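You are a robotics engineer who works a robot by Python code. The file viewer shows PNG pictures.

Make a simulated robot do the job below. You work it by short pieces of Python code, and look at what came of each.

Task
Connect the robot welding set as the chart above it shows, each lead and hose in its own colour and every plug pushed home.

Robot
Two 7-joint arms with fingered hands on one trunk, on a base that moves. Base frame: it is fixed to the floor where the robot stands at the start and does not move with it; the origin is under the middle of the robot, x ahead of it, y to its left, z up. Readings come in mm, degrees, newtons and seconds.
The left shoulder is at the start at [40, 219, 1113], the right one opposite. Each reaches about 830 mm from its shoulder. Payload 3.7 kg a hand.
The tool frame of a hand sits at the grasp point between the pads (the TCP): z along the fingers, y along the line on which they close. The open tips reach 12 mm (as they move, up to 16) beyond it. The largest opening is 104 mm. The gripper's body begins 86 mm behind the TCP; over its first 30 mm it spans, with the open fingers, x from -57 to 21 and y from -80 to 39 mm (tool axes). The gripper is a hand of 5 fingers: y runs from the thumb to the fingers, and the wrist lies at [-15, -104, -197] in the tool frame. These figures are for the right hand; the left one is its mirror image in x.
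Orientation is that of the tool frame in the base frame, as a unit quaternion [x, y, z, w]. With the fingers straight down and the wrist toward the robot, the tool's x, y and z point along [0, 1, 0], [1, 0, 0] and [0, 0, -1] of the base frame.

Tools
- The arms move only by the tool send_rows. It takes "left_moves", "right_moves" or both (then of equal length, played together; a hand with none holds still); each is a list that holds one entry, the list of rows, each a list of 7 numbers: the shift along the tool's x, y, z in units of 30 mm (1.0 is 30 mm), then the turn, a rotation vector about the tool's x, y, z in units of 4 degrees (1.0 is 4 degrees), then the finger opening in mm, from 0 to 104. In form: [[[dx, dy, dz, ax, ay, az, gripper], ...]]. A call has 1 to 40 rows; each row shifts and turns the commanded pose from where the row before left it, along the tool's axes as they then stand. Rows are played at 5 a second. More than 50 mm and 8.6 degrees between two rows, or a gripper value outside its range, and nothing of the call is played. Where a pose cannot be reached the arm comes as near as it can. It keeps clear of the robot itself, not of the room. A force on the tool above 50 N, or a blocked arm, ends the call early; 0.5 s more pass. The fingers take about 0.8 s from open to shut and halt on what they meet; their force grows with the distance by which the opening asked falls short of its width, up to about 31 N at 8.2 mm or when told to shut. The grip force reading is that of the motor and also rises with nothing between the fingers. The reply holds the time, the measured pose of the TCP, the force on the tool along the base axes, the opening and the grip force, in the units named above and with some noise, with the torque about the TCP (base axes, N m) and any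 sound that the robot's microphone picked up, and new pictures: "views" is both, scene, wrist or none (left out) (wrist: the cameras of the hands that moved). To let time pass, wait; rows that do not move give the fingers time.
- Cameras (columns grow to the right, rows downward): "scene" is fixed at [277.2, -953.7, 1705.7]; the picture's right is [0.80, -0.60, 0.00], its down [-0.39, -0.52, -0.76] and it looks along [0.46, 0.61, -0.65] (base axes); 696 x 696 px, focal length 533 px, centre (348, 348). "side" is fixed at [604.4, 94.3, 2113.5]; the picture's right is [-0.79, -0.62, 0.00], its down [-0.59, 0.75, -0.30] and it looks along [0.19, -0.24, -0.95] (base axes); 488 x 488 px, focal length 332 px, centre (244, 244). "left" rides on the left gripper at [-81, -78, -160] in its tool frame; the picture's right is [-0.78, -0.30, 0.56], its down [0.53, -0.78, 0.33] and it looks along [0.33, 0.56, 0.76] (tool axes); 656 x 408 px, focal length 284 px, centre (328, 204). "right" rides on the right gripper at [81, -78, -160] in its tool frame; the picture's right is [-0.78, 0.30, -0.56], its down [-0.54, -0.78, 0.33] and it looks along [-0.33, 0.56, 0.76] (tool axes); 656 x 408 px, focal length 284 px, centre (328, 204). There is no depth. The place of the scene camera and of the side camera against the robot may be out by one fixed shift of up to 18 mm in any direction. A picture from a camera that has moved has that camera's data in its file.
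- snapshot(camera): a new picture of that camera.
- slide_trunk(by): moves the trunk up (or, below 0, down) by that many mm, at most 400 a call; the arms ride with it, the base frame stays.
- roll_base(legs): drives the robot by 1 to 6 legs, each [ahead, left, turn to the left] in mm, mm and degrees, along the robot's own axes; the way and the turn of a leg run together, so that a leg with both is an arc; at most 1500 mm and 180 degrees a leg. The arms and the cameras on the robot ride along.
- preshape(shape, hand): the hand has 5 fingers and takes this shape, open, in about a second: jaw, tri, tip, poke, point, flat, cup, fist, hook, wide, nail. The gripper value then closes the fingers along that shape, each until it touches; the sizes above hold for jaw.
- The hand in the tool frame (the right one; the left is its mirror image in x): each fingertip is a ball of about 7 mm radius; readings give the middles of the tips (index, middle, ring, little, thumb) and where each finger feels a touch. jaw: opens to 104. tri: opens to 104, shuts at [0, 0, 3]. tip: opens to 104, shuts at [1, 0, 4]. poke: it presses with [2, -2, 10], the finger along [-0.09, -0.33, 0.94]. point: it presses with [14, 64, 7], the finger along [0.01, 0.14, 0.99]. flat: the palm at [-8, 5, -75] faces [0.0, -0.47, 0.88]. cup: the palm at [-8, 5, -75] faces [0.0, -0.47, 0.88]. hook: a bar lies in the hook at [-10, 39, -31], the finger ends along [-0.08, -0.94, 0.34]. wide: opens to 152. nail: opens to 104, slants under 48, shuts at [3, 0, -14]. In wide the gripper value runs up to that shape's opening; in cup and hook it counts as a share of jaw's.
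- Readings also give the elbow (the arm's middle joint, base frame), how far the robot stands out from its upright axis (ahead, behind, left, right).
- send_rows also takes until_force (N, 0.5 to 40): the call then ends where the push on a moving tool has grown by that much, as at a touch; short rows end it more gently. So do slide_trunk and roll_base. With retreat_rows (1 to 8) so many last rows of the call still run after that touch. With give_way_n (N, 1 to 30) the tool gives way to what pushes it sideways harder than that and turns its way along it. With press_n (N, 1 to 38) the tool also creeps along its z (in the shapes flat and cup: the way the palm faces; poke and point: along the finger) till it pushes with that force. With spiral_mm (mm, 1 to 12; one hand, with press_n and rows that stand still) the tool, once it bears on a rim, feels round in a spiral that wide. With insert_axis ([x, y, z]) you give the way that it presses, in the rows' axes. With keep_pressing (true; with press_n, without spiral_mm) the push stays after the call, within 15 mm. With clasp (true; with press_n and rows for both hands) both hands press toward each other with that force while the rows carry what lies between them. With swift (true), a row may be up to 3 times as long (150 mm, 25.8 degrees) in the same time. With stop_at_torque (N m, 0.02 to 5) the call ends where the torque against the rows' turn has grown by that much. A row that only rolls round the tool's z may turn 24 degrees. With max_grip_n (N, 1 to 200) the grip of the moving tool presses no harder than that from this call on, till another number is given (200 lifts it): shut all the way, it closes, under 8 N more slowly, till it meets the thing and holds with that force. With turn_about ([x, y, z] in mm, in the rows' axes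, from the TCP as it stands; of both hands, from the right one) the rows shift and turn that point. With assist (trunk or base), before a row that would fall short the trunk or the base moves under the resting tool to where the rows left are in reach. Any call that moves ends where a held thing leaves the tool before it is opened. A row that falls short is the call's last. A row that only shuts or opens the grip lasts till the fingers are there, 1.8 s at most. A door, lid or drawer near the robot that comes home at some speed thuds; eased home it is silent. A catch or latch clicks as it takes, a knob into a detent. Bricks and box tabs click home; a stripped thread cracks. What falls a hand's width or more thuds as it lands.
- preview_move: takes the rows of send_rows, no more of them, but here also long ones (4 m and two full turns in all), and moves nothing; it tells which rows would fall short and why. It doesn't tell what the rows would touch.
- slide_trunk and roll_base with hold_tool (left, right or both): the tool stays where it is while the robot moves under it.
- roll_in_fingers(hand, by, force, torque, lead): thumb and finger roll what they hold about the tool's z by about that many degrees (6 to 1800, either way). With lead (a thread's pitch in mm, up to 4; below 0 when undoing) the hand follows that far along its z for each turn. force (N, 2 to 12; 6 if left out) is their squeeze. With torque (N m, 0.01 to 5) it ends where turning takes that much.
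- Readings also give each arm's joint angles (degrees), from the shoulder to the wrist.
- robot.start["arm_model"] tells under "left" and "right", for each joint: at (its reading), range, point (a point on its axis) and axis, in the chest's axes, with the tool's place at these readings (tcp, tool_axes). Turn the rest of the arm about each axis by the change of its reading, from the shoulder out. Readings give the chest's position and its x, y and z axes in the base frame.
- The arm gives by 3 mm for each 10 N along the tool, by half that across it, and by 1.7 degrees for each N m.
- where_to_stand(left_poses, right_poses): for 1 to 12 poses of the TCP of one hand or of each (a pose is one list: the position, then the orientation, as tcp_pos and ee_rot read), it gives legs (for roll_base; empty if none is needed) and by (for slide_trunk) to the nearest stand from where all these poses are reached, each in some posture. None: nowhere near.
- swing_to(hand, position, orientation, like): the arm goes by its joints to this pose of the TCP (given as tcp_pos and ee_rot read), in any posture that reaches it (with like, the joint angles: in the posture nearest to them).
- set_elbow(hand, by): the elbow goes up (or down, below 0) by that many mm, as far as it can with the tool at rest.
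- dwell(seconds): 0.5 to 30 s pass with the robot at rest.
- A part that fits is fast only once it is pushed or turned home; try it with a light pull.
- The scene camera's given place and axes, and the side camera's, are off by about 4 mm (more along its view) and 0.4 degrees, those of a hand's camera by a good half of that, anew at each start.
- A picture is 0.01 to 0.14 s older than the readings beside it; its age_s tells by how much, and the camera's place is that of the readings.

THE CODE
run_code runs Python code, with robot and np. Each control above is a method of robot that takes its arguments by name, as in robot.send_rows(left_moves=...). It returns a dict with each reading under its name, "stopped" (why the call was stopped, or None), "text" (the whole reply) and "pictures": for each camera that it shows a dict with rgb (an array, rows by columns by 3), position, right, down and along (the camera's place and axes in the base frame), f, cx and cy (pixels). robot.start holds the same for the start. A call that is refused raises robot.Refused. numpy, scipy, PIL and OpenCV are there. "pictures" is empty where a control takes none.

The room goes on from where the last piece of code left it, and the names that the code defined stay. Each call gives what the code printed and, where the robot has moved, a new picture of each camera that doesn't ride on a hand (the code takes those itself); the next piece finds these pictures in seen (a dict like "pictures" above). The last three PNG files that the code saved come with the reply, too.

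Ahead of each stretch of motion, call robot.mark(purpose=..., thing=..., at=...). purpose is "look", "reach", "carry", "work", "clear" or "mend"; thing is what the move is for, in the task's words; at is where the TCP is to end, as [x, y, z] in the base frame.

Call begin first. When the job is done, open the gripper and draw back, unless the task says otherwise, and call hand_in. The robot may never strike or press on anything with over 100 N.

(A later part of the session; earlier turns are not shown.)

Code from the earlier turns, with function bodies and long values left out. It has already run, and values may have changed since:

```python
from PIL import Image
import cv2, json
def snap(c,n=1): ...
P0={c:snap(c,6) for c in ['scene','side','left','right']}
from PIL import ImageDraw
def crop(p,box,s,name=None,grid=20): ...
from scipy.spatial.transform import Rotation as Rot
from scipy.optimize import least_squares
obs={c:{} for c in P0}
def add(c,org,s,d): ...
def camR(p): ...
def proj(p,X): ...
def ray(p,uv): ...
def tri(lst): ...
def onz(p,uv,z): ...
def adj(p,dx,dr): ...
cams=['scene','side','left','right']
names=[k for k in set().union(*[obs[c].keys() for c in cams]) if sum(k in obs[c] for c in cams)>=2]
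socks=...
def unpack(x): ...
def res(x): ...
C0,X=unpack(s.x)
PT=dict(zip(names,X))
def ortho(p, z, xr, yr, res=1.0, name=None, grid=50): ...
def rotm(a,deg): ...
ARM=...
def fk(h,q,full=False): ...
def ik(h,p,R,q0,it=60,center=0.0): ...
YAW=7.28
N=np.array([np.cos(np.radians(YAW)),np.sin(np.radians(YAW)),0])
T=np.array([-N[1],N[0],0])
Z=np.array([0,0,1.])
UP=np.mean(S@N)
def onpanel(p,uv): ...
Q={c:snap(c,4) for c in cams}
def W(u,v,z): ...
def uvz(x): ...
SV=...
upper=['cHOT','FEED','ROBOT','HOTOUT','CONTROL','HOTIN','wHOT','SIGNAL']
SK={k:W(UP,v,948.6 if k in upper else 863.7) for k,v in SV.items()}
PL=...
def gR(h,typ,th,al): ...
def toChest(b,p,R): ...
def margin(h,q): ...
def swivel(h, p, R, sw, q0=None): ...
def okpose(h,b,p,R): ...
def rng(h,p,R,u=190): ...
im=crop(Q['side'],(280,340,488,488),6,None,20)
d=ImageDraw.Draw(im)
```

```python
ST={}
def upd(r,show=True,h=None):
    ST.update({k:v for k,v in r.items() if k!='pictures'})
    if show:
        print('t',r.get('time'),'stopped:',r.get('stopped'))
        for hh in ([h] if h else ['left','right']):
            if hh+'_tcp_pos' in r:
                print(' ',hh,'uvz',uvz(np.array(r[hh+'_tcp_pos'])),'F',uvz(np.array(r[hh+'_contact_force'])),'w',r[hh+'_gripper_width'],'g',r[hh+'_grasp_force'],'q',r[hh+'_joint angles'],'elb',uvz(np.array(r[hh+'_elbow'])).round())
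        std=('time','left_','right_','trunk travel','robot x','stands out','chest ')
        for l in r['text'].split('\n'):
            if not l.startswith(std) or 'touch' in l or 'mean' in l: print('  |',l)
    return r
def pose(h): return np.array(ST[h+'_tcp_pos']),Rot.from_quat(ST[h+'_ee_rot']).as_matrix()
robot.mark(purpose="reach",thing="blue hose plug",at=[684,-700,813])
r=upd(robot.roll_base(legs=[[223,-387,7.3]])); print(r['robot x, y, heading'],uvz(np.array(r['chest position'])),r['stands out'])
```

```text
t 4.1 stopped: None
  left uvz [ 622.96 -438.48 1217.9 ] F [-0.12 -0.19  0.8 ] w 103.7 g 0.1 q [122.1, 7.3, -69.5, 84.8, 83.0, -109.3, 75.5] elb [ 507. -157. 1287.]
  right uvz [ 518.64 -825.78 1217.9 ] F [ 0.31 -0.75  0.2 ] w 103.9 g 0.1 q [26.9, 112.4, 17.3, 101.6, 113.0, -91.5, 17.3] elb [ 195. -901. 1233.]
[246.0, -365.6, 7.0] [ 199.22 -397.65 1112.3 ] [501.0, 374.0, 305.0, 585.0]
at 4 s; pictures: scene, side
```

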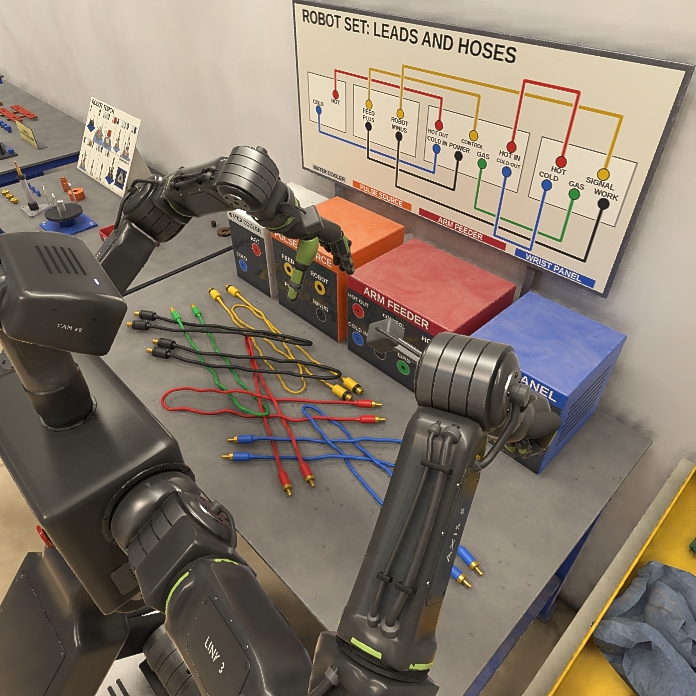

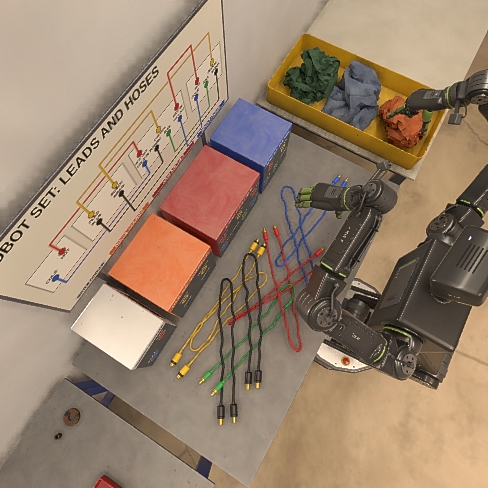

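```python
Q={c:snap(c,4) for c in ['left','right']}
Image.fromarray(np.vstack([Q['left']['rgb'],Q['right']['rgb']])).resize((1148,1428),Image.BICUBIC).save('a.png')
from scipy import ndimage as ndi
def patch(p,c,half=28,res=0.25):
    g=np.arange(-half,half+res/2,res); V,Zg=np.meshgrid(-g,-g)
    Xp=c+V[...,None]*T+Zg[...,None]*Z; uv=proj(p,Xp)
    inside=(uv[...,0].min()>0)and(uv[...,1].min()>0)and(uv[...,0].max()<p['rgb'].shape[1])and(uv[...,1].max()<p['rgb'].shape[0]) and (c-p['position'])@p['along']>50
    return cv2.remap(p['rgb'],(uv[...,0]-0.5).astype(np.float32),(uv[...,1]-0.5).astype(np.float32),cv2.INTER_CUBIC),inside
rows=[]
for c in ['left','right']:
    L=[patch(Q[c],SK[k]) for k in socks]; L=[a for a,i in L if i]
    rows+=L
while len(rows)%6: rows.append(rows[0]*0)
Image.fromarray(np.vstack([np.hstack(rows[i:i+6]) for i in range(0,len(rows),6)])).save('b.png')
```

```text
at 4 s; pictures: a.png, b.png
```

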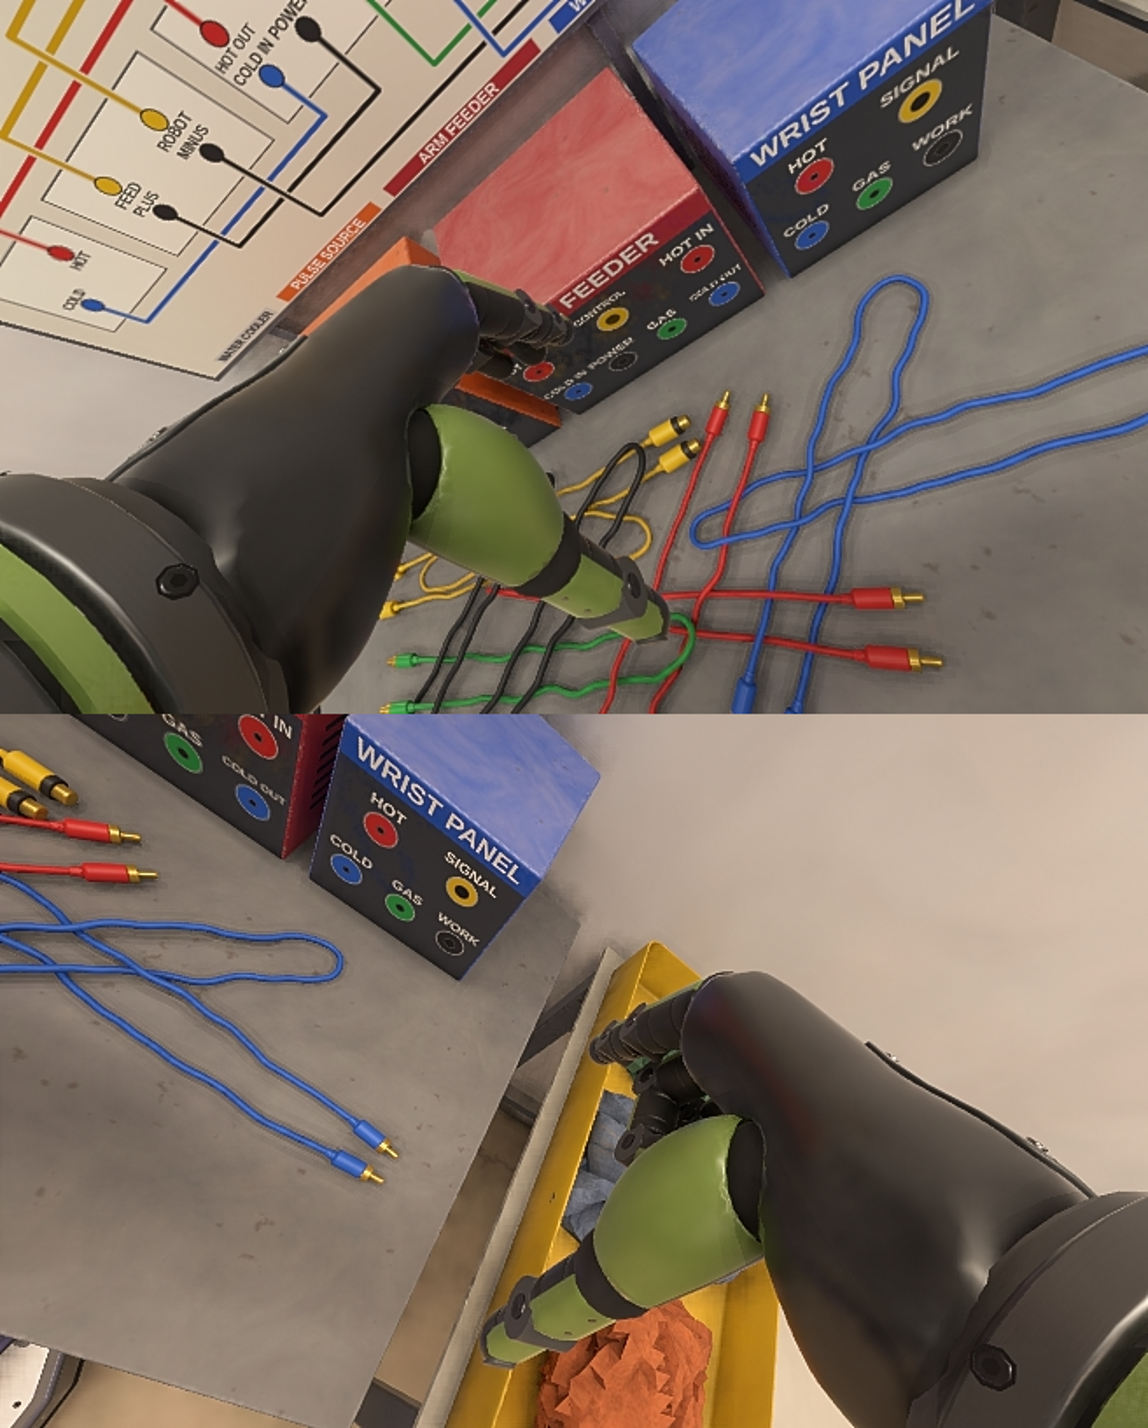

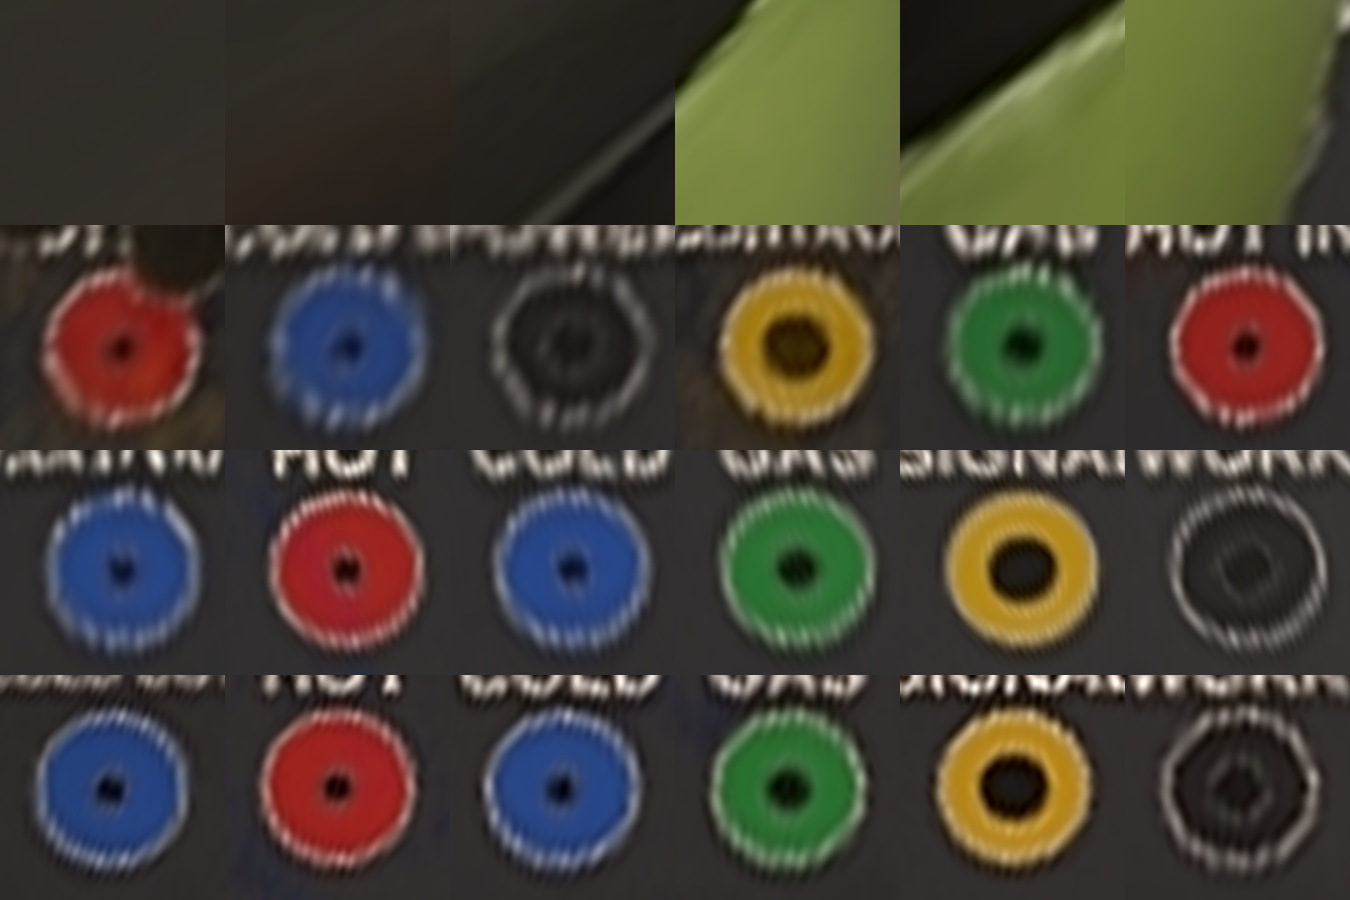

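```python
def adjc(p,v):
    q=dict(p); Rc=camR(p).T; R=Rc@Rot.from_rotvec(np.radians(v[3:])).as_matrix()
    q['position']=p['position']+Rc@v[:3]; q['right'],q['down'],q['along']=R[:,0],R[:,1],R[:,2]; return q
CAL={c:np.zeros(6) for c in cams}
def cal(c,p): return adjc(p,CAL[c])
def detect(p,k,search=6):
    im,ins=patch(p,SK[k],half=22+search)
    if not ins: return None
    g=im.astype(np.float32).min(2); g=cv2.GaussianBlur(g,(0,0),3)-cv2.GaussianBlur(g,(0,0),10)
    g=np.clip(g,-15,15)
    a=np.arange(-22,22.01,0.25); rr=np.hypot(*np.meshgrid(a,a)); 
    t=(np.exp(-(rr-18.3)**2/2/0.9**2)-0.5*np.exp(-(rr-15.9)**2/2/0.9**2)-0.5*np.exp(-(rr-20.7)**2/2/0.9**2)).astype(np.float32)
    m=cv2.matchTemplate(g,t,cv2.TM_CCOEFF_NORMED); j,i=np.unravel_index(m.argmax(),m.shape)
    if min(i,j)==0 or max(i,j)==m.shape[0]-1: return None
    di=0.5*(m[j,i-1]-m[j,i+1])/(m[j,i-1]-2*m[j,i]+m[j,i+1]); dj=0.5*(m[j-1,i]-m[j+1,i])/(m[j-1,i]-2*m[j,i]+m[j+1,i])
    dv=search-(i+di)*0.25; dz=search-(j+dj)*0.25
    return dv,dz,m[j,i],proj(p,SK[k]+dv*T+dz*Z)
VIEWS=[]
def addview(c,p,thr=0.5,show=True):
    pc=cal(c,p); o={}
    for k in socks:
        d=detect(pc,k)
        if d and d[2]>thr: o[k]=d[3]; show and print('   %s dv %.1f dz %.1f s %.2f;'%(k,d[0],d[1],d[2]),end='')
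    if show: print()
    if o: VIEWS.append((c,{k:v for k,v in p.items() if k!='rgb'},o))
    return o
for c in cams:
    Rc=camR(P0[c]).T; CAL[c]=np.r_[Rc.T@(C0[c]['position']-P0[c]['position']),np.degrees(Rot.from_matrix(Rc.T@camR(C0[c]).T).as_rotvec())]
for c in ['scene','left','right']: addview(c,P0[c])
for c in ['left','right']: addview(c,Q[c])
SV0=dict(SV); others=[k for k in names if k not in socks]
def BA(show=True):
    global UP,SK,N,T,PAN
    nv=len(VIEWS); no=len(others)
    def sk(x):
        yw=np.radians(x[24]); n=np.array([np.cos(yw),np.sin(yw),0]); t=np.array([-n[1],n[0],0])
        return {k:x[25]*n+(SV0[k]+x[26]+x[29+i])*t+(x[27]+(x[28] if k in upper else 0))*Z for i,k in enumerate(socks)},n,t
    def res(x):
        Sx,_,_=sk(x); r=[x[29:47]/0.5,[(x[28]-85)/0.2]]; cv={c:x[6*i:6*i+6] for i,c in enumerate(cams)}
        ds=camR(P0['scene']).T@cv['scene'][:3]; dd=camR(P0['side']).T@cv['side'][:3]
        r+=[(ds-dd)/4.2,(ds+dd)/2/10,cv['scene'][3:]/0.3,cv['side'][3:]/0.3]
        for c in ['left','right']: r+=[cv[c][:3]/1.7,cv[c][3:]/0.2]
        Xo=x[47:47+3*no].reshape(-1,3); pv=x[47+3*no:].reshape(-1,6)
        for j,(c,p,o) in enumerate(VIEWS):
            pc=adjc(p,cv[c]+(pv[j] if c!='scene' else 0)); r+=[pv[j,:3]/0.3,pv[j,3:]/0.05]
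            r.append(((proj(pc,np.array([Sx[k] for k in o]))-np.array(list(o.values())))/0.2).ravel())
        for c in cams:
            pc=adjc(P0[c],cv[c]); ix=[j for j,k in enumerate(others) if k in obs[c]]
            r.append(((proj(pc,Xo[ix])-np.array([obs[c][others[j]] for j in ix]))/0.6).ravel())
        return np.concatenate(r)
    x0=np.r_[np.concatenate([CAL[c] for c in cams]),YAW,UP,0,863.7,85,np.zeros(18),np.concatenate([PT[k] for k in others]),np.zeros(6*nv)]
    s=least_squares(res,x0,loss='soft_l1',f_scale=2,x_scale='jac',max_nfev=15); x=s.x
    for i,c in enumerate(cams): CAL[c]=x[6*i:6*i+6].copy()
    SK,n,t=sk(x); UP=np.mean([SK[k]@N for k in socks])
    for j,k in enumerate(others): PT[k]=x[47+3*j:50+3*j].copy()
    if show:
        cov=np.linalg.inv(s.jac.T@s.jac); sd=np.sqrt(np.diag(cov))
        print('cost',s.cost,'n',len(s.fun),'panel',x[24:29],'sd',sd[24:29]); print(x[29:47])
        for i,c in enumerate(cams): print(c,CAL[c],sd[6*i:6*i+6])
BA()
print({k:PT[k][2].round(1) for k in others})
```

```text
HOTOUT dv -0.1 dz -0.5 s 0.54;   COLDIN dv -0.2 dz -0.8 s 0.50;   POWER dv -0.5 dz 0.0 s 0.54;   fGAS dv -0.7 dz -0.2 s 0.55;   HOTIN dv -0.5 dz -0.6 s 0.61;   COLDOUT dv -0.7 dz -0.0 s 0.56;   wHOT dv -0.2 dz -0.4 s 0.69;   wCOLD dv -0.2 dz 0.1 s 0.65;   wGAS dv -0.3 dz 0.3 s 0.62;   SIGNAL dv -0.0 dz -0.2 s 0.55;   WORK dv -0.2 dz 0.1 s 0.68;
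   FEED dv -0.0 dz -1.1 s 0.51;   ROBOT dv 0.1 dz -0.8 s 0.54;   PLUS dv 0.2 dz -0.8 s 0.55;   MINUS dv 0.1 dz -0.9 s 0.58;   HOTOUT dv -0.5 dz -0.8 s 0.68;   COLDIN dv -0.3 dz -0.7 s 0.60;   POWER dv 0.1 dz -0.6 s 0.63;   fGAS dv -0.5 dz -0.6 s 0.60;
   COLDIN dv -0.7 dz -0.0 s 0.66;   POWER dv -0.4 dz -0.1 s 0.64;   CONTROL dv -0.8 dz 0.0 s 0.55;   fGAS dv -1.1 dz -0.1 s 0.58;   HOTIN dv -0.9 dz -0.1 s 0.65;   COLDOUT dv -1.0 dz -0.2 s 0.60;   wHOT dv -1.0 dz -0.1 s 0.63;   wCOLD dv -0.8 dz -0.2 s 0.57;
   HOTOUT dv 0.2 dz -0.5 s 0.57;   POWER dv 0.3 dz -0.1 s 0.54;   CONTROL dv 0.3 dz -0.5 s 0.56;   fGAS dv -0.2 dz -0.3 s 0.51;   HOTIN dv -0.1 dz -0.3 s 0.69;   COLDOUT dv -0.0 dz 0.0 s 0.57;   wHOT dv -0.0 dz -0.2 s 0.74;   wCOLD dv 0.1 dz 0.2 s 0.63;   wGAS dv 0.1 dz 0.3 s 0.63;   SIGNAL dv -0.1 dz -0.0 s 0.58;   WORK dv 0.0 dz 0.3 s 0.72;
   COLDOUT dv -0.5 dz -0.9 s 0.72;   wHOT dv -0.6 dz -0.2 s 0.78;   wCOLD dv -0.6 dz -0.4 s 0.70;   wGAS dv -0.8 dz -0.0 s 0.64;   SIGNAL dv -0.7 dz 0.3 s 0.57;   WORK dv -1.0 dz 0.3 s 0.66;
cost 21.21814127242184 n 329 panel [  7.34 870.27  -1.47 863.54  84.89] sd [0.09 1.7  2.17 1.66 0.16]
[-0.   -0.   -0.09  0.12  0.02  0.07 -0.07 -0.04  0.21  0.07 -0.21 -0.07 -0.09  0.02  0.09  0.03  0.03 -0.08]
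scene [-1.73 11.75  0.31 -0.19  0.18  0.27] [3.05 2.96 1.88 0.13 0.13 0.1 ]
side [ 4.92  2.59 12.92 -0.07 -0.07 -0.03] [3.8  3.77 3.11 0.16 0.16 0.14]
left [-1.48  0.22 -1.57 -0.05 -0.13  0.  ] [1.54 1.39 1.45 0.11 0.1  0.08]
right [-0.18  0.36  1.9   0.1   0.03 -0.13] [1.41 1.42 1.51 0.11 0.1  0.09]
{'bA1': np.float64(811.1), 'bA2': np.float64(815.2), 'bB1': np.float64(812.6), 'bB2': np.float64(810.0), 'g1': np.float64(829.7), 'g2': np.float64(816.1), 'kA1': np.float64(816.8), 'kA2': np.float64(817.8), 'kB1': np.float64(817.2), 'kB2': np.float64(814.6), 'kC2': np.float64(810.3), 'kF1': np.float64(804.8), 'kF2': np.float64(805.4), 'kS1': np.float64(808.8), 'kS2': np.float64(806.4), 'kW1': np.float64(806.0), 'kW2': np.float64(806.4), 'rA1': np.float64(813.9), 'rA2': np.float64(812.2), 'rB1': np.float64(812.6), 'rB2': np.float64(812.0), 'tF1': np.float64(1030.5), 'tF2': np.float64(1031.4), 'tS1': np.float64(1052.2), 'tS2': np.float64(1051.8), 'tW1': np.float64(1032.2), 'tW2': np.float64(1030.2), 'yA1': np.float64(820.1), 'yA2': np.float64(820.0), 'yB1': np.float64(820.3), 'yB2': np.float64(821.2)}
at 4 s; pictures: none, as the robot has not moved
```

```python
from scipy.spatial.transform import Slerp
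from scipy.interpolate import BSpline
def plan(start,wps,g0,vmax=42,wmax=7.6,nmin=2,blend=0.4,ease=2.0):
    # wps: list of (pos,R,grip); rounded corners, eased start and stop
    Ps=[start[0]]+[np.asarray(w[0],float) for w in wps]; Rs=Rot.from_matrix([start[1]]+[w[1] for w in wps]); Gs=[g0]+[w[2] for w in wps]
    n=len(Ps)-1; Ps=np.array(Ps)
    Ls=np.array([max(np.linalg.norm(Ps[i+1]-Ps[i])/vmax,np.degrees((Rs[i].inv()*Rs[i+1]).magnitude())/wmax,1e-3) for i in range(n)])
    Sx=np.r_[0,np.cumsum(Ls)]; sl=Slerp(Sx,Rs)
    def lin(s): s=min(max(s,0),Sx[-1]); return np.array([np.interp(s,Sx,Ps[:,k]) for k in range(3)]),sl(s)
    def at(s):
        for i in range(1,n):
            b=blend*min(Ls[i-1],Ls[i])
            if abs(s-Sx[i])<b:
                t=(s-Sx[i]+b)/(2*b); p1,r1=lin(Sx[i]-b+t*b); p2,r2=lin(Sx[i]+t*b)
                return (1-t)*p1+t*p2,Slerp([0,1],Rot.concatenate([r1,r2]))(t)
        return lin(s)
    m=max(nmin,int(np.ceil(Sx[-1]+ease))); 
    while True:
        k=np.arange(m)+0.5; w=np.minimum(1,np.minimum(k,m-k)/max(ease,1e-6)); 
        if w.sum()>=Sx[-1]: break
        m+=1
    ss=np.cumsum(w)/w.sum()*Sx[-1]
    return [(at(s)[0],at(s)[1].as_matrix(),float(np.interp(s,Sx,Gs))) for s in ss]
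def torows(start,poses):
    p,R=start; rows=[]
    for p2,R2,g in poses:
        rows.append([*(R.T@(p2-p)/30),*(np.degrees(Rot.from_matrix(R.T@R2).as_rotvec())/4),float(g)]); p,R=p2,R2
    return [[float(x) for x in r] for r in rows]
GRIP={'left':104.,'right':104.}
def mkrows(h,wps,**k):
    st=pose(h); return torows(st,plan(st,wps,GRIP[h],**k))
def send(h,rows,show=True,**k):
    for i in range(0,len(rows),40):
        r=upd(robot.send_rows(**{h+'_moves':[rows[i:i+40]]},**k),show,h); GRIP[h]=rows[i:i+40][-1][6]
        if r['stopped']: break
    return r
def err(h,p,R):
    pp,RR=pose(h); print('  err uvz',uvz(pp-p),'rot',uvz(np.degrees(Rot.from_matrix(RR@R.T).as_rotvec())))
def prev(h,rows): print(len(rows),'rows:',robot.preview_move(**{h+'_moves':[rows[:40]]})['text'])
AL=35
Rg=gR('right','L',-85,AL); pg=np.array([684,-706,813.])
rows=mkrows('right',[(pg+55*Z-3*Rg[:,2],Rg,28)]); prev('right',rows)
```

```text
11 rows: every row is in reach
right fingertips at the last pose, as now bent (base frame): [[740.0, -699.0, 871.0], [677.0, -684.0, 916.0], [674.0, -693.0, 932.0], [673.0, -699.0, 945.0], [623.0, -710.0, 871.0]]
at 4 s; pictures: scene, side
```

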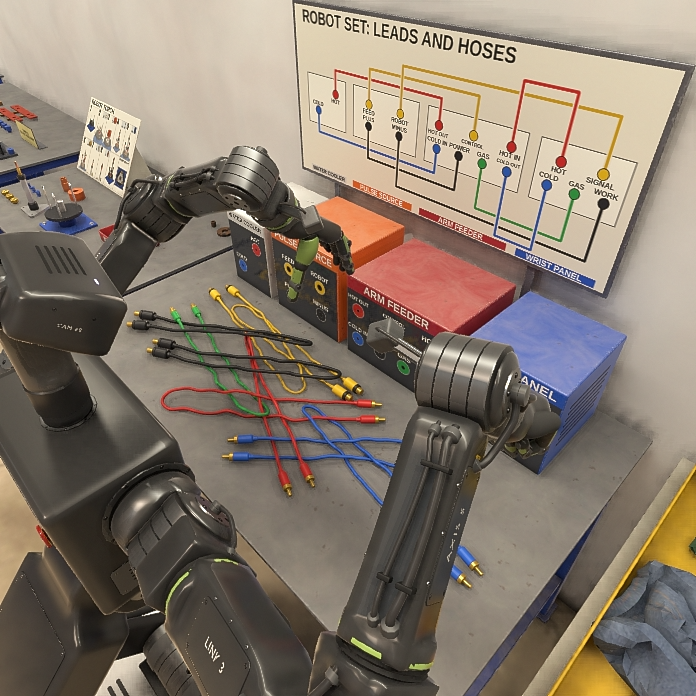

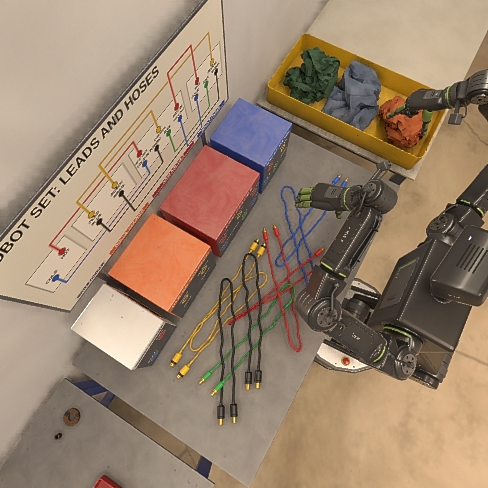

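```python
Rg=gR('right','L',-92,AL); pg=np.array([722,-705,813.])
robot.mark(purpose="reach",thing="blue hose plug",at=list(pg))
r=send('right',mkrows('right',[(pg+50*Z-3*Rg[:,2],Rg,28)])); err('right',pg+50*Z-3*Rg[:,2],Rg); print(r['right_fingertips'])
H=snap('right',4); crop(H,(0,0,656,408),2,'a.png',50)
```

```text
t 7.4 stopped: None
  right uvz [ 624.56 -787.39  866.7 ] F [ 0.06 -0.31  0.7 ] w 28.3 g 0.0 q [-49.8, 132.0, 21.4, 126.1, 43.3, -73.2, 84.3] elb [ 414. -845. 1241.]
  | right joints allow a turn about the tool's z of: [50.0, -150.0]
  err uvz [-2.56  1.72  1.24] rot [ 0.09 -0.11  0.08]
[[0.3, 19.9, 3.4], [-9.0, -3.8, -47.4], [-24.9, -6.5, -55.1], [-35.2, -7.9, -61.6], [-0.2, -22.1, 2.9]]
at 7 s; pictures: scene, side, a.png
```

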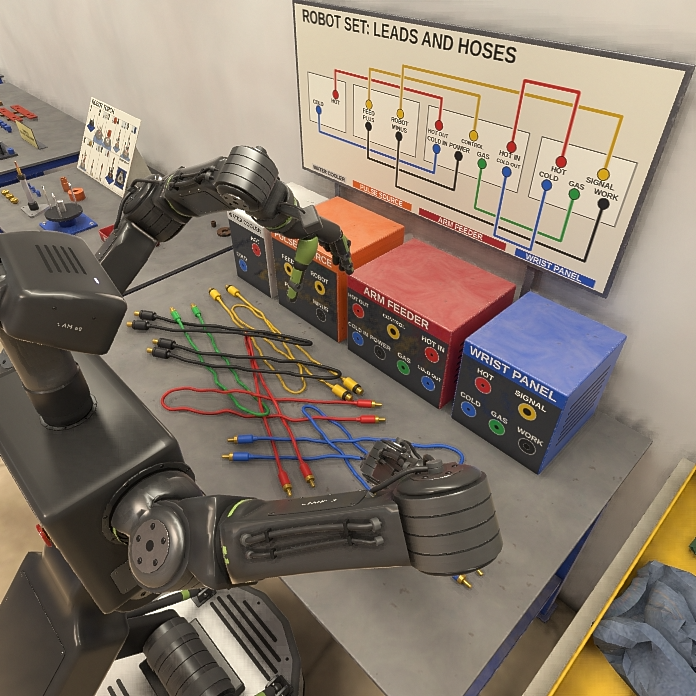

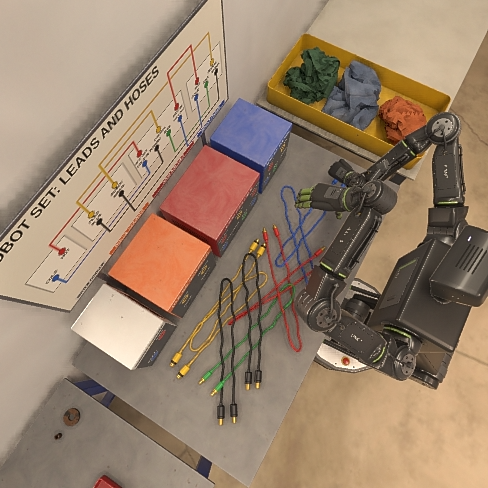

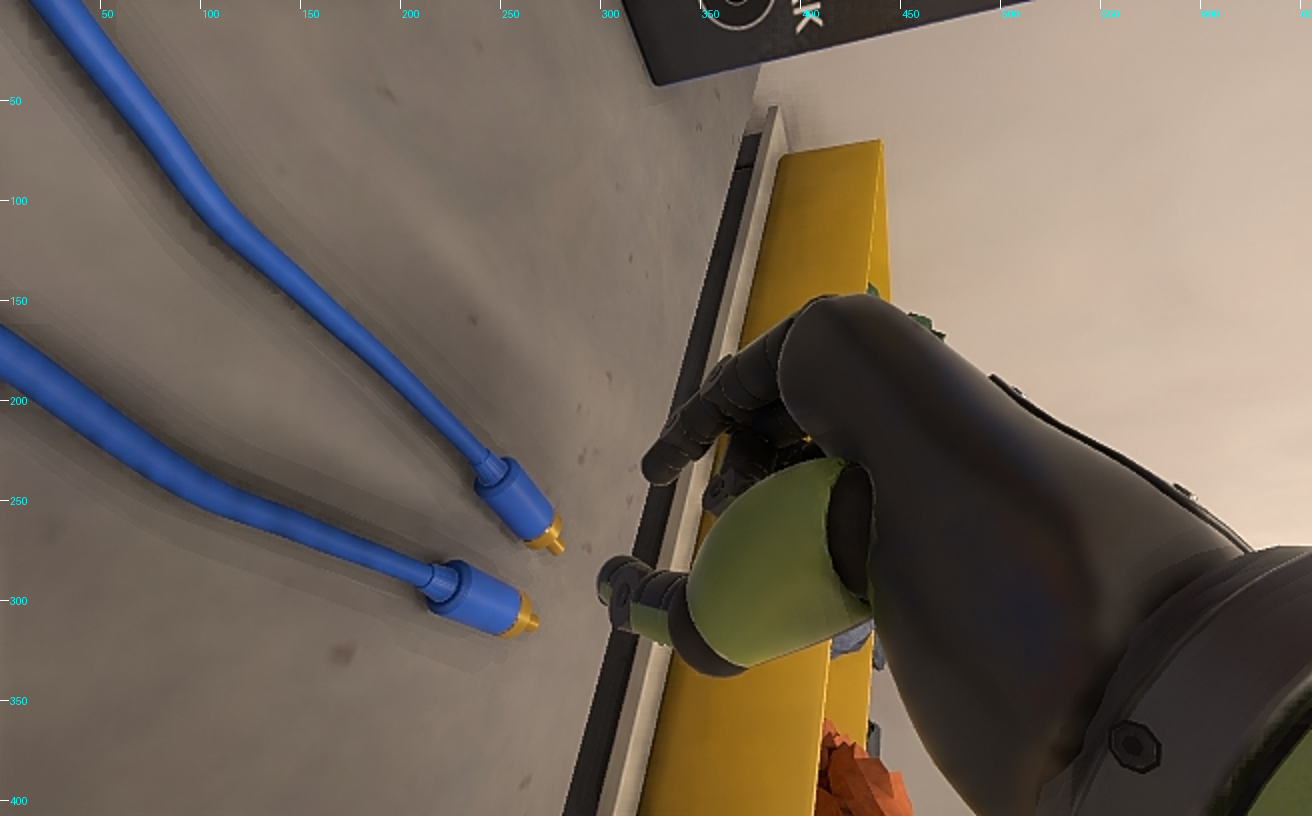

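```python
from scipy.optimize import minimize
# model: list of (s0,s1,radius,label); s from the middle of the body toward the pin
def model(d):
    Lb,Rb,Lc,Rc,Lp,Rp,Ls,Rs=d[:8]
    return [(-Lb/2-Ls-12,-Lb/2-Ls,d[8],1),(-Lb/2-Ls,-Lb/2,Rs,1),(-Lb/2,Lb/2,Rb,1),(Lb/2,Lb/2+Lc,Rc,2),(Lb/2+Lc,Lb/2+Lc+Lp,Rp,3)]
def axis(th,ph=0): th,ph=np.radians([th,ph]); return np.array([np.cos(th)*np.cos(ph),np.sin(th)*np.cos(ph),np.sin(ph)])
_an=np.linspace(0,2*np.pi,32,endpoint=False)
def hulls(p,c,a,md):
    e1=np.cross(Z,a); e1/=np.linalg.norm(e1); e2=np.cross(a,e1); cir=np.cos(_an)[:,None]*e1+np.sin(_an)[:,None]*e2
    sc=(p['position']-c)@a; out=[]
    for s0,s1,rr,lb in sorted(md,key=lambda m:-max(m[0]-sc,sc-m[1],0)):
        ch=min(1.0,rr/5) 
        uv=proj(p,np.vstack([c+s0*a+(rr-ch)*cir,c+(s0+ch)*a+rr*cir,c+(s1-ch)*a+rr*cir,c+s1*a+(rr-ch)*cir])).astype(np.float32)
        out.append((cv2.convexHull(uv)[:,0],lb))
    return out
def feats(rgb,lw):
    f=rgb.astype(np.float32)+8; s=f.sum(2)
    return np.stack([(f[...,0]-f[...,2])/s,(2*f[...,1]-f[...,0]-f[...,2])/s*0.7,lw*np.log(s)],-1)
class View:
    def __init__(s,p,c,a,md,lw=0.03,mask=None,pad=7,w=1.0):
        s.p=p; pts=np.vstack([h for h,l in hulls(p,c,a,md)]); d=np.linalg.norm(c-p['position']); m=max(3,pad*p['f']/d)
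        s.b=b=[int(max(0,pts[:,0].min()-m)),int(max(0,pts[:,1].min()-m)),int(min(p['rgb'].shape[1],pts[:,0].max()+m+1)),int(min(p['rgb'].shape[0],pts[:,1].max()+m+1))]
        s.F=feats(p['rgb'][b[1]:b[3],b[0]:b[2]],lw); s.ss=8; s.w=w
        fr=s.render(c,a,md[1:],False); k=int(2*m)|1
        s.M=cv2.dilate((fr[...,0]<0.9).astype(np.uint8),cv2.getStructuringElement(cv2.MORPH_ELLIPSE,(k,k)))>0
        if mask is not None: s.M&=mask[b[1]:b[3],b[0]:b[2]]
    def render(s,c,a,md,blur=True):
        h,w=s.F.shape[:2]; im=np.zeros((h*s.ss,w*s.ss,3),np.uint8)
        for hl,lb in hulls(s.p,c,a,md):
            col=[0,0,0]; col[lb-1]=255
            cv2.fillConvexPoly(im,np.round(((hl-s.b[:2])*s.ss-0.5)*16).astype(np.int32),col,cv2.LINE_8,4)
        f=cv2.resize(im.astype(np.float32)/255,(w,h),interpolation=cv2.INTER_AREA)
        if blur: f=cv2.GaussianBlur(f,(0,0),0.6)
        return np.dstack([1-f.sum(2),f])
    def res(s,c,a,md,merge=True):
        A=s.render(c,a,md)[s.M]; B=s.F[s.M]
        if merge: A=np.c_[A[:,:2],A[:,2]+A[:,3]]
        co=np.linalg.solve(A.T@A+1e-3*np.eye(A.shape[1]),A.T@B)
        return s.w*(A@co-B).ravel()/0.05
def overlay(p,c,a,md,size=420,pad=15,extra=()):
    hs=hulls(p,c,a,md); pts=np.vstack([h for h,l in hs]); cen=(pts.min(0)+pts.max(0))/2; hw=int(np.ptp(pts,axis=0).max()/2+pad*p['f']/np.linalg.norm(c-p['position']))+1
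    box=(int(cen[0])-hw,int(cen[1])-hw,int(cen[0])+hw,int(cen[1])+hw); s=size/(2*hw)
    im=Image.fromarray(p['rgb']).crop(box).resize((size,size),Image.BICUBIC); d=ImageDraw.Draw(im)
    for h,l in hs:
        q=[tuple(x) for x in (h-box[:2])*s]; d.line(q+q[:1],fill=(255,255,255) if l==1 else (255,0,255),width=1)
    for X in extra:
        u=(proj(p,X)-box[:2])*s; d.line([u[0]-5,u[1],u[0]+5,u[1]],fill='lime'); d.line([u[0],u[1]-5,u[0],u[1]+5],fill='lime')
    return np.array(im)
def lsq(fun,x0,step,it=12):
    x=np.array(x0,float); step=np.array(step,float); lam=0.01
    def rob(r): return r/np.sqrt(np.sqrt(1+(r/1.5)**2)/2+0.5)
    r=rob(fun(x))
    for k in range(it):
        J=np.array([(rob(fun(x+np.eye(len(x))[i]*step[i]))-rob(fun(x-np.eye(len(x))[i]*step[i])))/2 for i in range(len(x))]).T
        Hh=J.T@J; g=J.T@r; ok=False
        for t in range(6):
            dx=-np.linalg.solve(Hh+lam*np.diag(np.diag(Hh))+1e-6*np.eye(len(x)),g)
            best=None
            for m in (1,2.5):
                r2=rob(fun(x+m*dx*step))
                if r2@r2<(r@r if best is None else best[1]@best[1]): best=(x+m*dx*step,r2)
            if best: x,r=best; lam/=3; ok=True; break
            lam*=5
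        if not ok or np.abs(dx).max()<0.03: break
    return x,r@r/len(r)
DIM={'b':np.array([32,9.5,6,8,16,3.3,10,5,3.7])}
pics=[cal('scene',P0['scene']),cal('right',Q['right']),cal('right',H)]
for pg,th in [(np.array([722,-705,813.]),-92),(np.array([684,-706,813.]),-85)]:
    Vs=[View(p,pg,axis(th),model(DIM['b'])) for p in pics]
    def fun(x): return np.concatenate([v.res(x[:3]+(x[14:17] if i==2 else 0),axis(x[3],x[4]),model(x[5:14])) for i,v in enumerate(Vs)]+[x[14:17]/0.3])
    x,c=lsq(fun,np.r_[pg,th,0,DIM['b'],0,0,0],[.4,.4,.4,1,1]+[.4,.2]*4+[.2,.3,.3,.3],20); print(x,c)
    Image.fromarray(np.hstack([overlay(p,x[:3]+(x[14:17] if i==2 else 0),axis(x[3],x[4]),model(x[5:14])) for i,p in enumerate(pics)])).save('a%d.png'%-th)
```

```text
[ 720.23 -705.73  812.92  -93.74   -0.31   31.82    8.94    8.52    8.65   14.74    3.66   10.72    4.5     3.5    -0.52    0.2    -4.45] 0.1648430398366738
[ 682.99 -708.9   812.4   -84.24    0.05   32.3     8.84    8.59    8.64   14.14    3.78   10.7     4.5     3.51   -0.74   -0.65   -4.57] 0.1805496581376947
at 7 s; pictures: a92.png, a85.png
```

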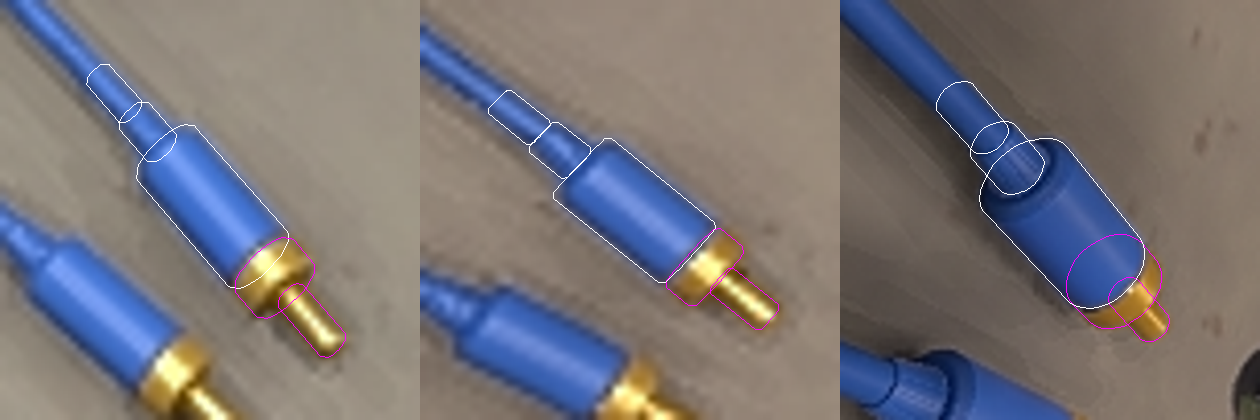

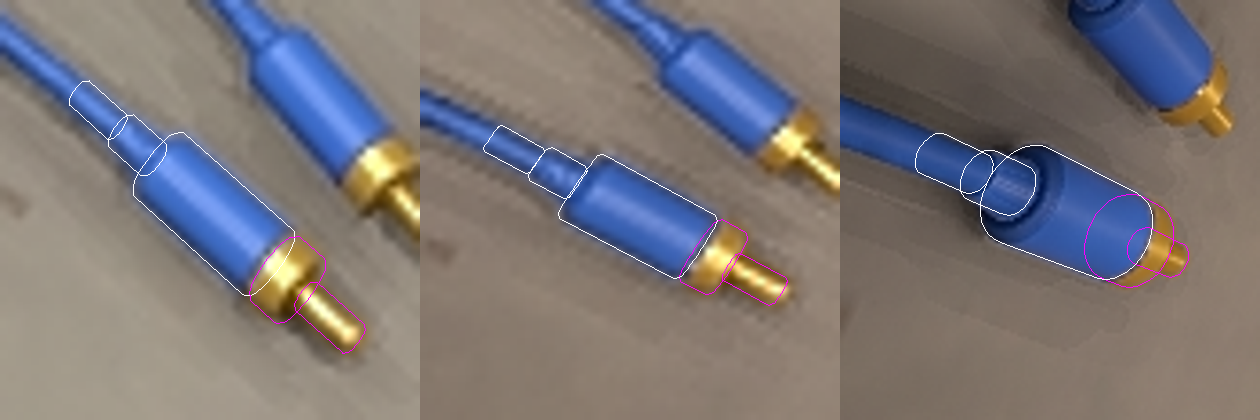

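```python
r=robot.snapshot(camera='right'); print({k:v for k,v in r.items() if k not in('pictures',)}); H2=r['pictures']['right']
print(H['position'],H2['position'],H['along'],H2['along'])
p,R=pose('right'); print('cam in tool',R.T@(H2['position']-p), R.T@camR(H2).T)
print('box corner',proj(cal('right',H2),PT['kW2']),'WORK',proj(cal('right',H2),SK['WORK']))
im,_=patch(cal('right',H2),SK['WORK'],half=70,res=0.25); im=Image.fromarray(im); d=ImageDraw.Draw(im); c=im.width/2; d.ellipse([c-73,c-73,c+73,c+73],outline='lime'); d.line([0,c+240,2*c,c+240],fill='lime'); im.save('a.png')
H=snap('right',4)
DIM['b']=np.array([32,9,8,8.5,15,3.5,10.5,4.5,3.5])
pics=[cal('scene',P0['scene']),cal('side',P0['side']),cal('right',Q['right']),cal('right',H)]
for pg,th in [(np.array([720,-705,811.]),-93.7),(np.array([683,-708,811.]),-84)]:
    for sel in ([0,1,2],[0,1,2,3],[3]):
        Vs=[View(pics[i],pg,axis(th),model(DIM['b'])) for i in sel]
        x,c=lsq(lambda x:np.concatenate([v.res(x[:3],axis(x[3],0),model(DIM['b'])) for v in Vs]),np.r_[pg,th],[.4,.4,.4,1],20); print(sel,x,c)
```

```text
{'stopped': None, 'text': 'taken', 'taken': ''}
[ 645.9 -542.8  950.2] [ 645.9 -542.8  950.2] [ 0.53 -0.73 -0.43] [ 0.53 -0.73 -0.43]
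cam in tool [  80.56  -78.56 -158.15] [[-0.78 -0.54 -0.33]
 [ 0.3  -0.78  0.56]
 [-0.56  0.33  0.76]]
box corner [331.04  44.16] WORK [371.03  -5.07]
[0, 1, 2] [ 720.51 -705.65  812.31  -93.93] 0.20111245662943353
[0, 1, 2, 3] [ 720.1  -705.95  808.11  -93.88] 0.32018485280771763
[3] [ 719.98 -706.15  807.94  -93.89] 0.14562148863456276
[0, 1, 2] [ 683.09 -708.96  812.14  -84.16] 0.20625043344009555
[0, 1, 2, 3] [ 682.13 -708.25  808.93  -84.14] 0.33382310037025603
[3] [ 682.34 -710.08  807.38  -84.27] 0.17423200469208253
at 7 s; pictures: a.png
```

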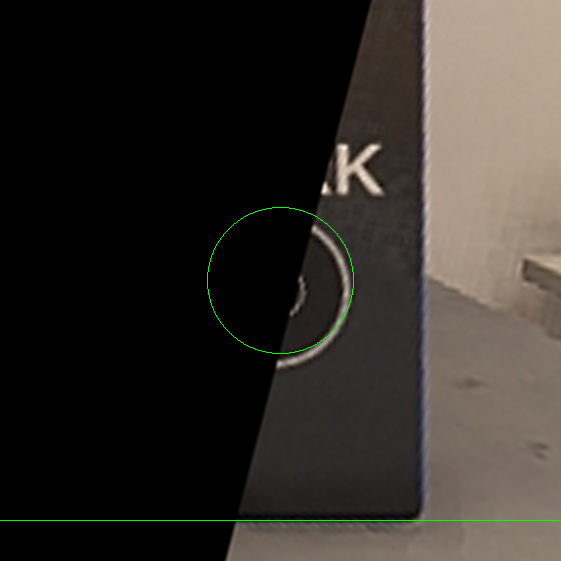

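```python
def detect(p,k,search=6):
    c=SK[k]; half=22+search
    if (c-p['position'])@p['along']<60: return None
    im,ins=patch(p,c,half=half); one=dict(p); one['rgb']=np.ones(p['rgb'].shape[:2],np.float32); vis,_=patch(one,c,half=half)
    vis=ndi.binary_erosion(vis>0.99,iterations=10,border_value=1)
    if vis.mean()<0.3: return None
    g=im.astype(np.float32).min(2); g=cv2.GaussianBlur(g,(0,0),3)-cv2.GaussianBlur(g,(0,0),10)
    g=(np.clip(g,-15,15)*vis).astype(np.float32)
    a=np.arange(-22,22.01,0.25); rr=np.hypot(*np.meshgrid(a,a)); 
    t=(np.exp(-(rr-18.3)**2/2/0.9**2)-0.5*np.exp(-(rr-15.9)**2/2/0.9**2)-0.5*np.exp(-(rr-20.7)**2/2/0.9**2)).astype(np.float32)
    m=cv2.matchTemplate(g,t,cv2.TM_CCOEFF_NORMED); j,i=np.unravel_index(m.argmax(),m.shape)
    if min(i,j)==0 or max(i,j)==m.shape[0]-1: return None
    di=0.5*(m[j,i-1]-m[j,i+1])/(m[j,i-1]-2*m[j,i]+m[j,i+1]); dj=0.5*(m[j-1,i]-m[j+1,i])/(m[j-1,i]-2*m[j,i]+m[j+1,i])
    dv=search-(i+di)*0.25; dz=search-(j+dj)*0.25
    return dv,dz,m[j,i],proj(p,c+dv*T+dz*Z)
addview('right',H,0.3); BA()
def tipsimg(h,pic,name,box=(260,190,400,330),s=7):
    p,R=pose(h); pc=cal(h,pic); im=crop(pic,box,s,None,10); d=ImageDraw.Draw(im)
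    for t in np.array(ST[h+'_fingertips'])[[0,1,4]]:
        X=p+R@t; u=(proj(pc,X)-box[:2])*s; rr=7*pc['f']/((X-pc['position'])@pc['along'])*s; d.ellipse([u[0]-rr,u[1]-rr,u[0]+rr,u[1]+rr],outline='cyan')
    if name: im.save(name)
    return im
tipsimg('right',H,'a.png')
for pg,th in [(np.array([720,-705,809.]),-93.7),(np.array([683,-708,809.]),-84)]:
    pics=[cal('scene',P0['scene']),cal('side',P0['side']),cal('right',Q['right']),cal('right',H)]
    for sel in ([0,1,2],[0,1,2,3],[3]):
        Vs=[View(pics[i],pg,axis(th),model(DIM['b'])) for i in sel]
        x,c=lsq(lambda x:np.concatenate([v.res(x[:3],axis(x[3],0),model(DIM['b'])) for v in Vs]),np.r_[pg,th],[.4,.4,.4,1],20); print(sel,x,c)
```

```text
WORK dv 1.6 dz -2.5 s 0.55;
cost 24.142029600049902 n 337 panel [  7.36 869.96  -2.5  860.69  84.97] sd [0.09 1.67 1.94 1.12 0.15]
[ 0.    0.   -0.06  0.15  0.06  0.1  -0.03  0.02  0.24  0.08 -0.2  -0.08 -0.02 -0.03  0.07 -0.05 -0.07 -0.16]
scene [-1.   14.01  1.19 -0.2   0.16  0.27] [3.06 2.82 1.49 0.13 0.13 0.1 ]
side [ 5.46  2.66 15.23 -0.07 -0.06 -0.04] [3.75 3.77 2.94 0.16 0.16 0.14]
left [ 0.15  0.3  -0.03 -0.1  -0.08  0.01] [1.25 1.41 1.14 0.1  0.1  0.08]
right [ 0.67  1.35  3.78  0.05 -0.07 -0.17] [1.25 1.43 1.26 0.09 0.09 0.09]
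[0, 1, 2] [ 720.23 -706.9   810.1   -93.92] 0.2156891086446666
[0, 1, 2, 3] [ 719.8  -707.3   808.51  -93.78] 0.2263954104443539
[3] [ 720.19 -708.59  807.46  -93.84] 0.1455621969348503
[0, 1, 2] [ 682.96 -710.2   809.63  -84.07] 0.2193099148385925
[0, 1, 2, 3] [ 682.13 -709.97  809.05  -84.07] 0.24678602879421857
[3] [ 682.5  -712.46  806.99  -84.23] 0.17557007342534448
at 7 s; pictures: a.png
```

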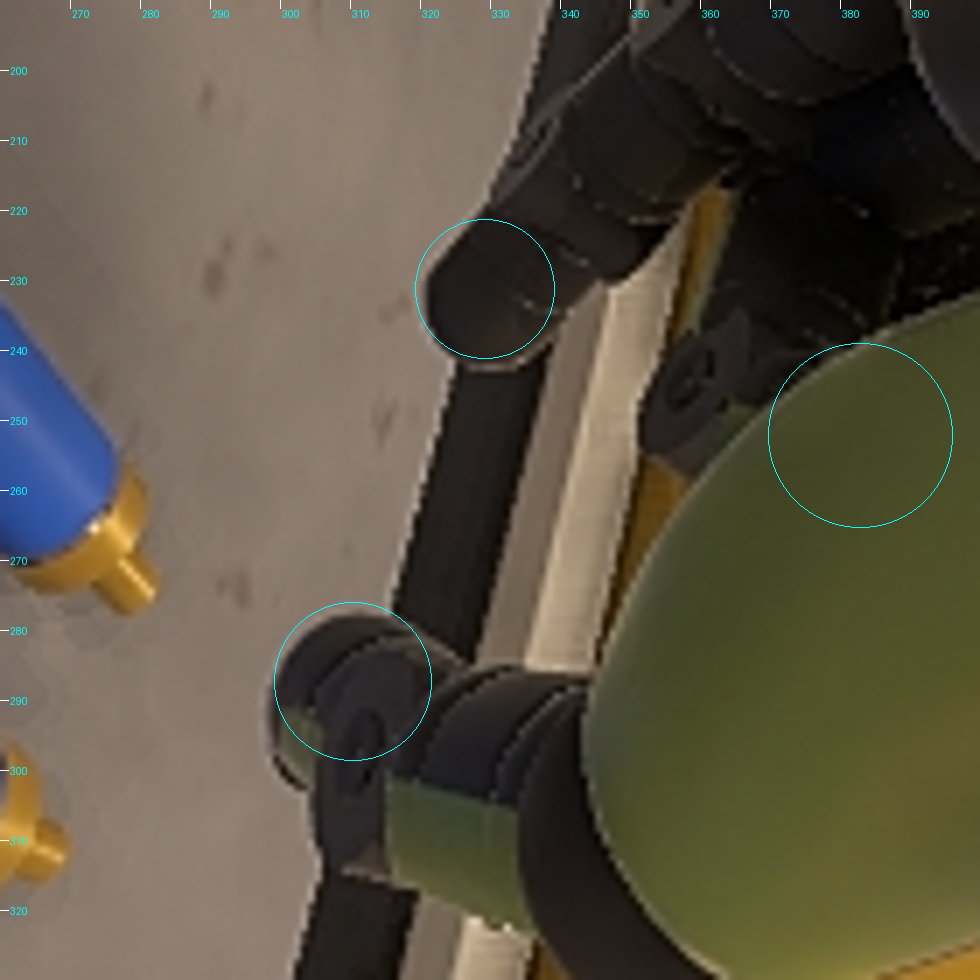

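```python
TZ=800.3
PINCH=np.array([0.2,-0.8,3.3])
def tcp_for(h,c,R): return c-R@(PINCH*([1,1,1] if h=='right' else [-1,1,1]))
th=-93.8; Rg=gR('right','L',th,AL); c=np.array([720,-707.3,810.0])-2*axis(th); pt=tcp_for('right',c,Rg)
robot.mark(purpose="reach",thing="blue hose plug",at=list(pt))
r=send('right',mkrows('right',[(pt,Rg,28)],vmax=14,ease=1.5),until_force=4); err('right',pt,Rg); print(r['right_fingertips'])
H=snap('right',3); tipsimg('right',H,'a.png',(240,170,400,330),6)
```

```text
t 10.0 stopped: None
  right uvz [ 627.58 -789.79  813.7 ] F [-0.69  0.09  0.1 ] w 28.8 g 0.0 q [-61.3, 134.8, 23.1, 120.9, 38.7, -73.4, 91.6] elb [ 447. -838. 1206.]
  | right joints allow a turn about the tool's z of: [20.0, -50.0]
  err uvz [ 1.51 -0.46  0.88] rot [-0.11 -0.23 -0.2 ]
[[0.5, 21.4, 3.7], [-9.0, -3.8, -47.4], [-24.9, -6.5, -55.1], [-35.2, -7.9, -61.6], [-0.2, -22.1, 2.9]]
at 10 s; pictures: scene, side, a.png
```

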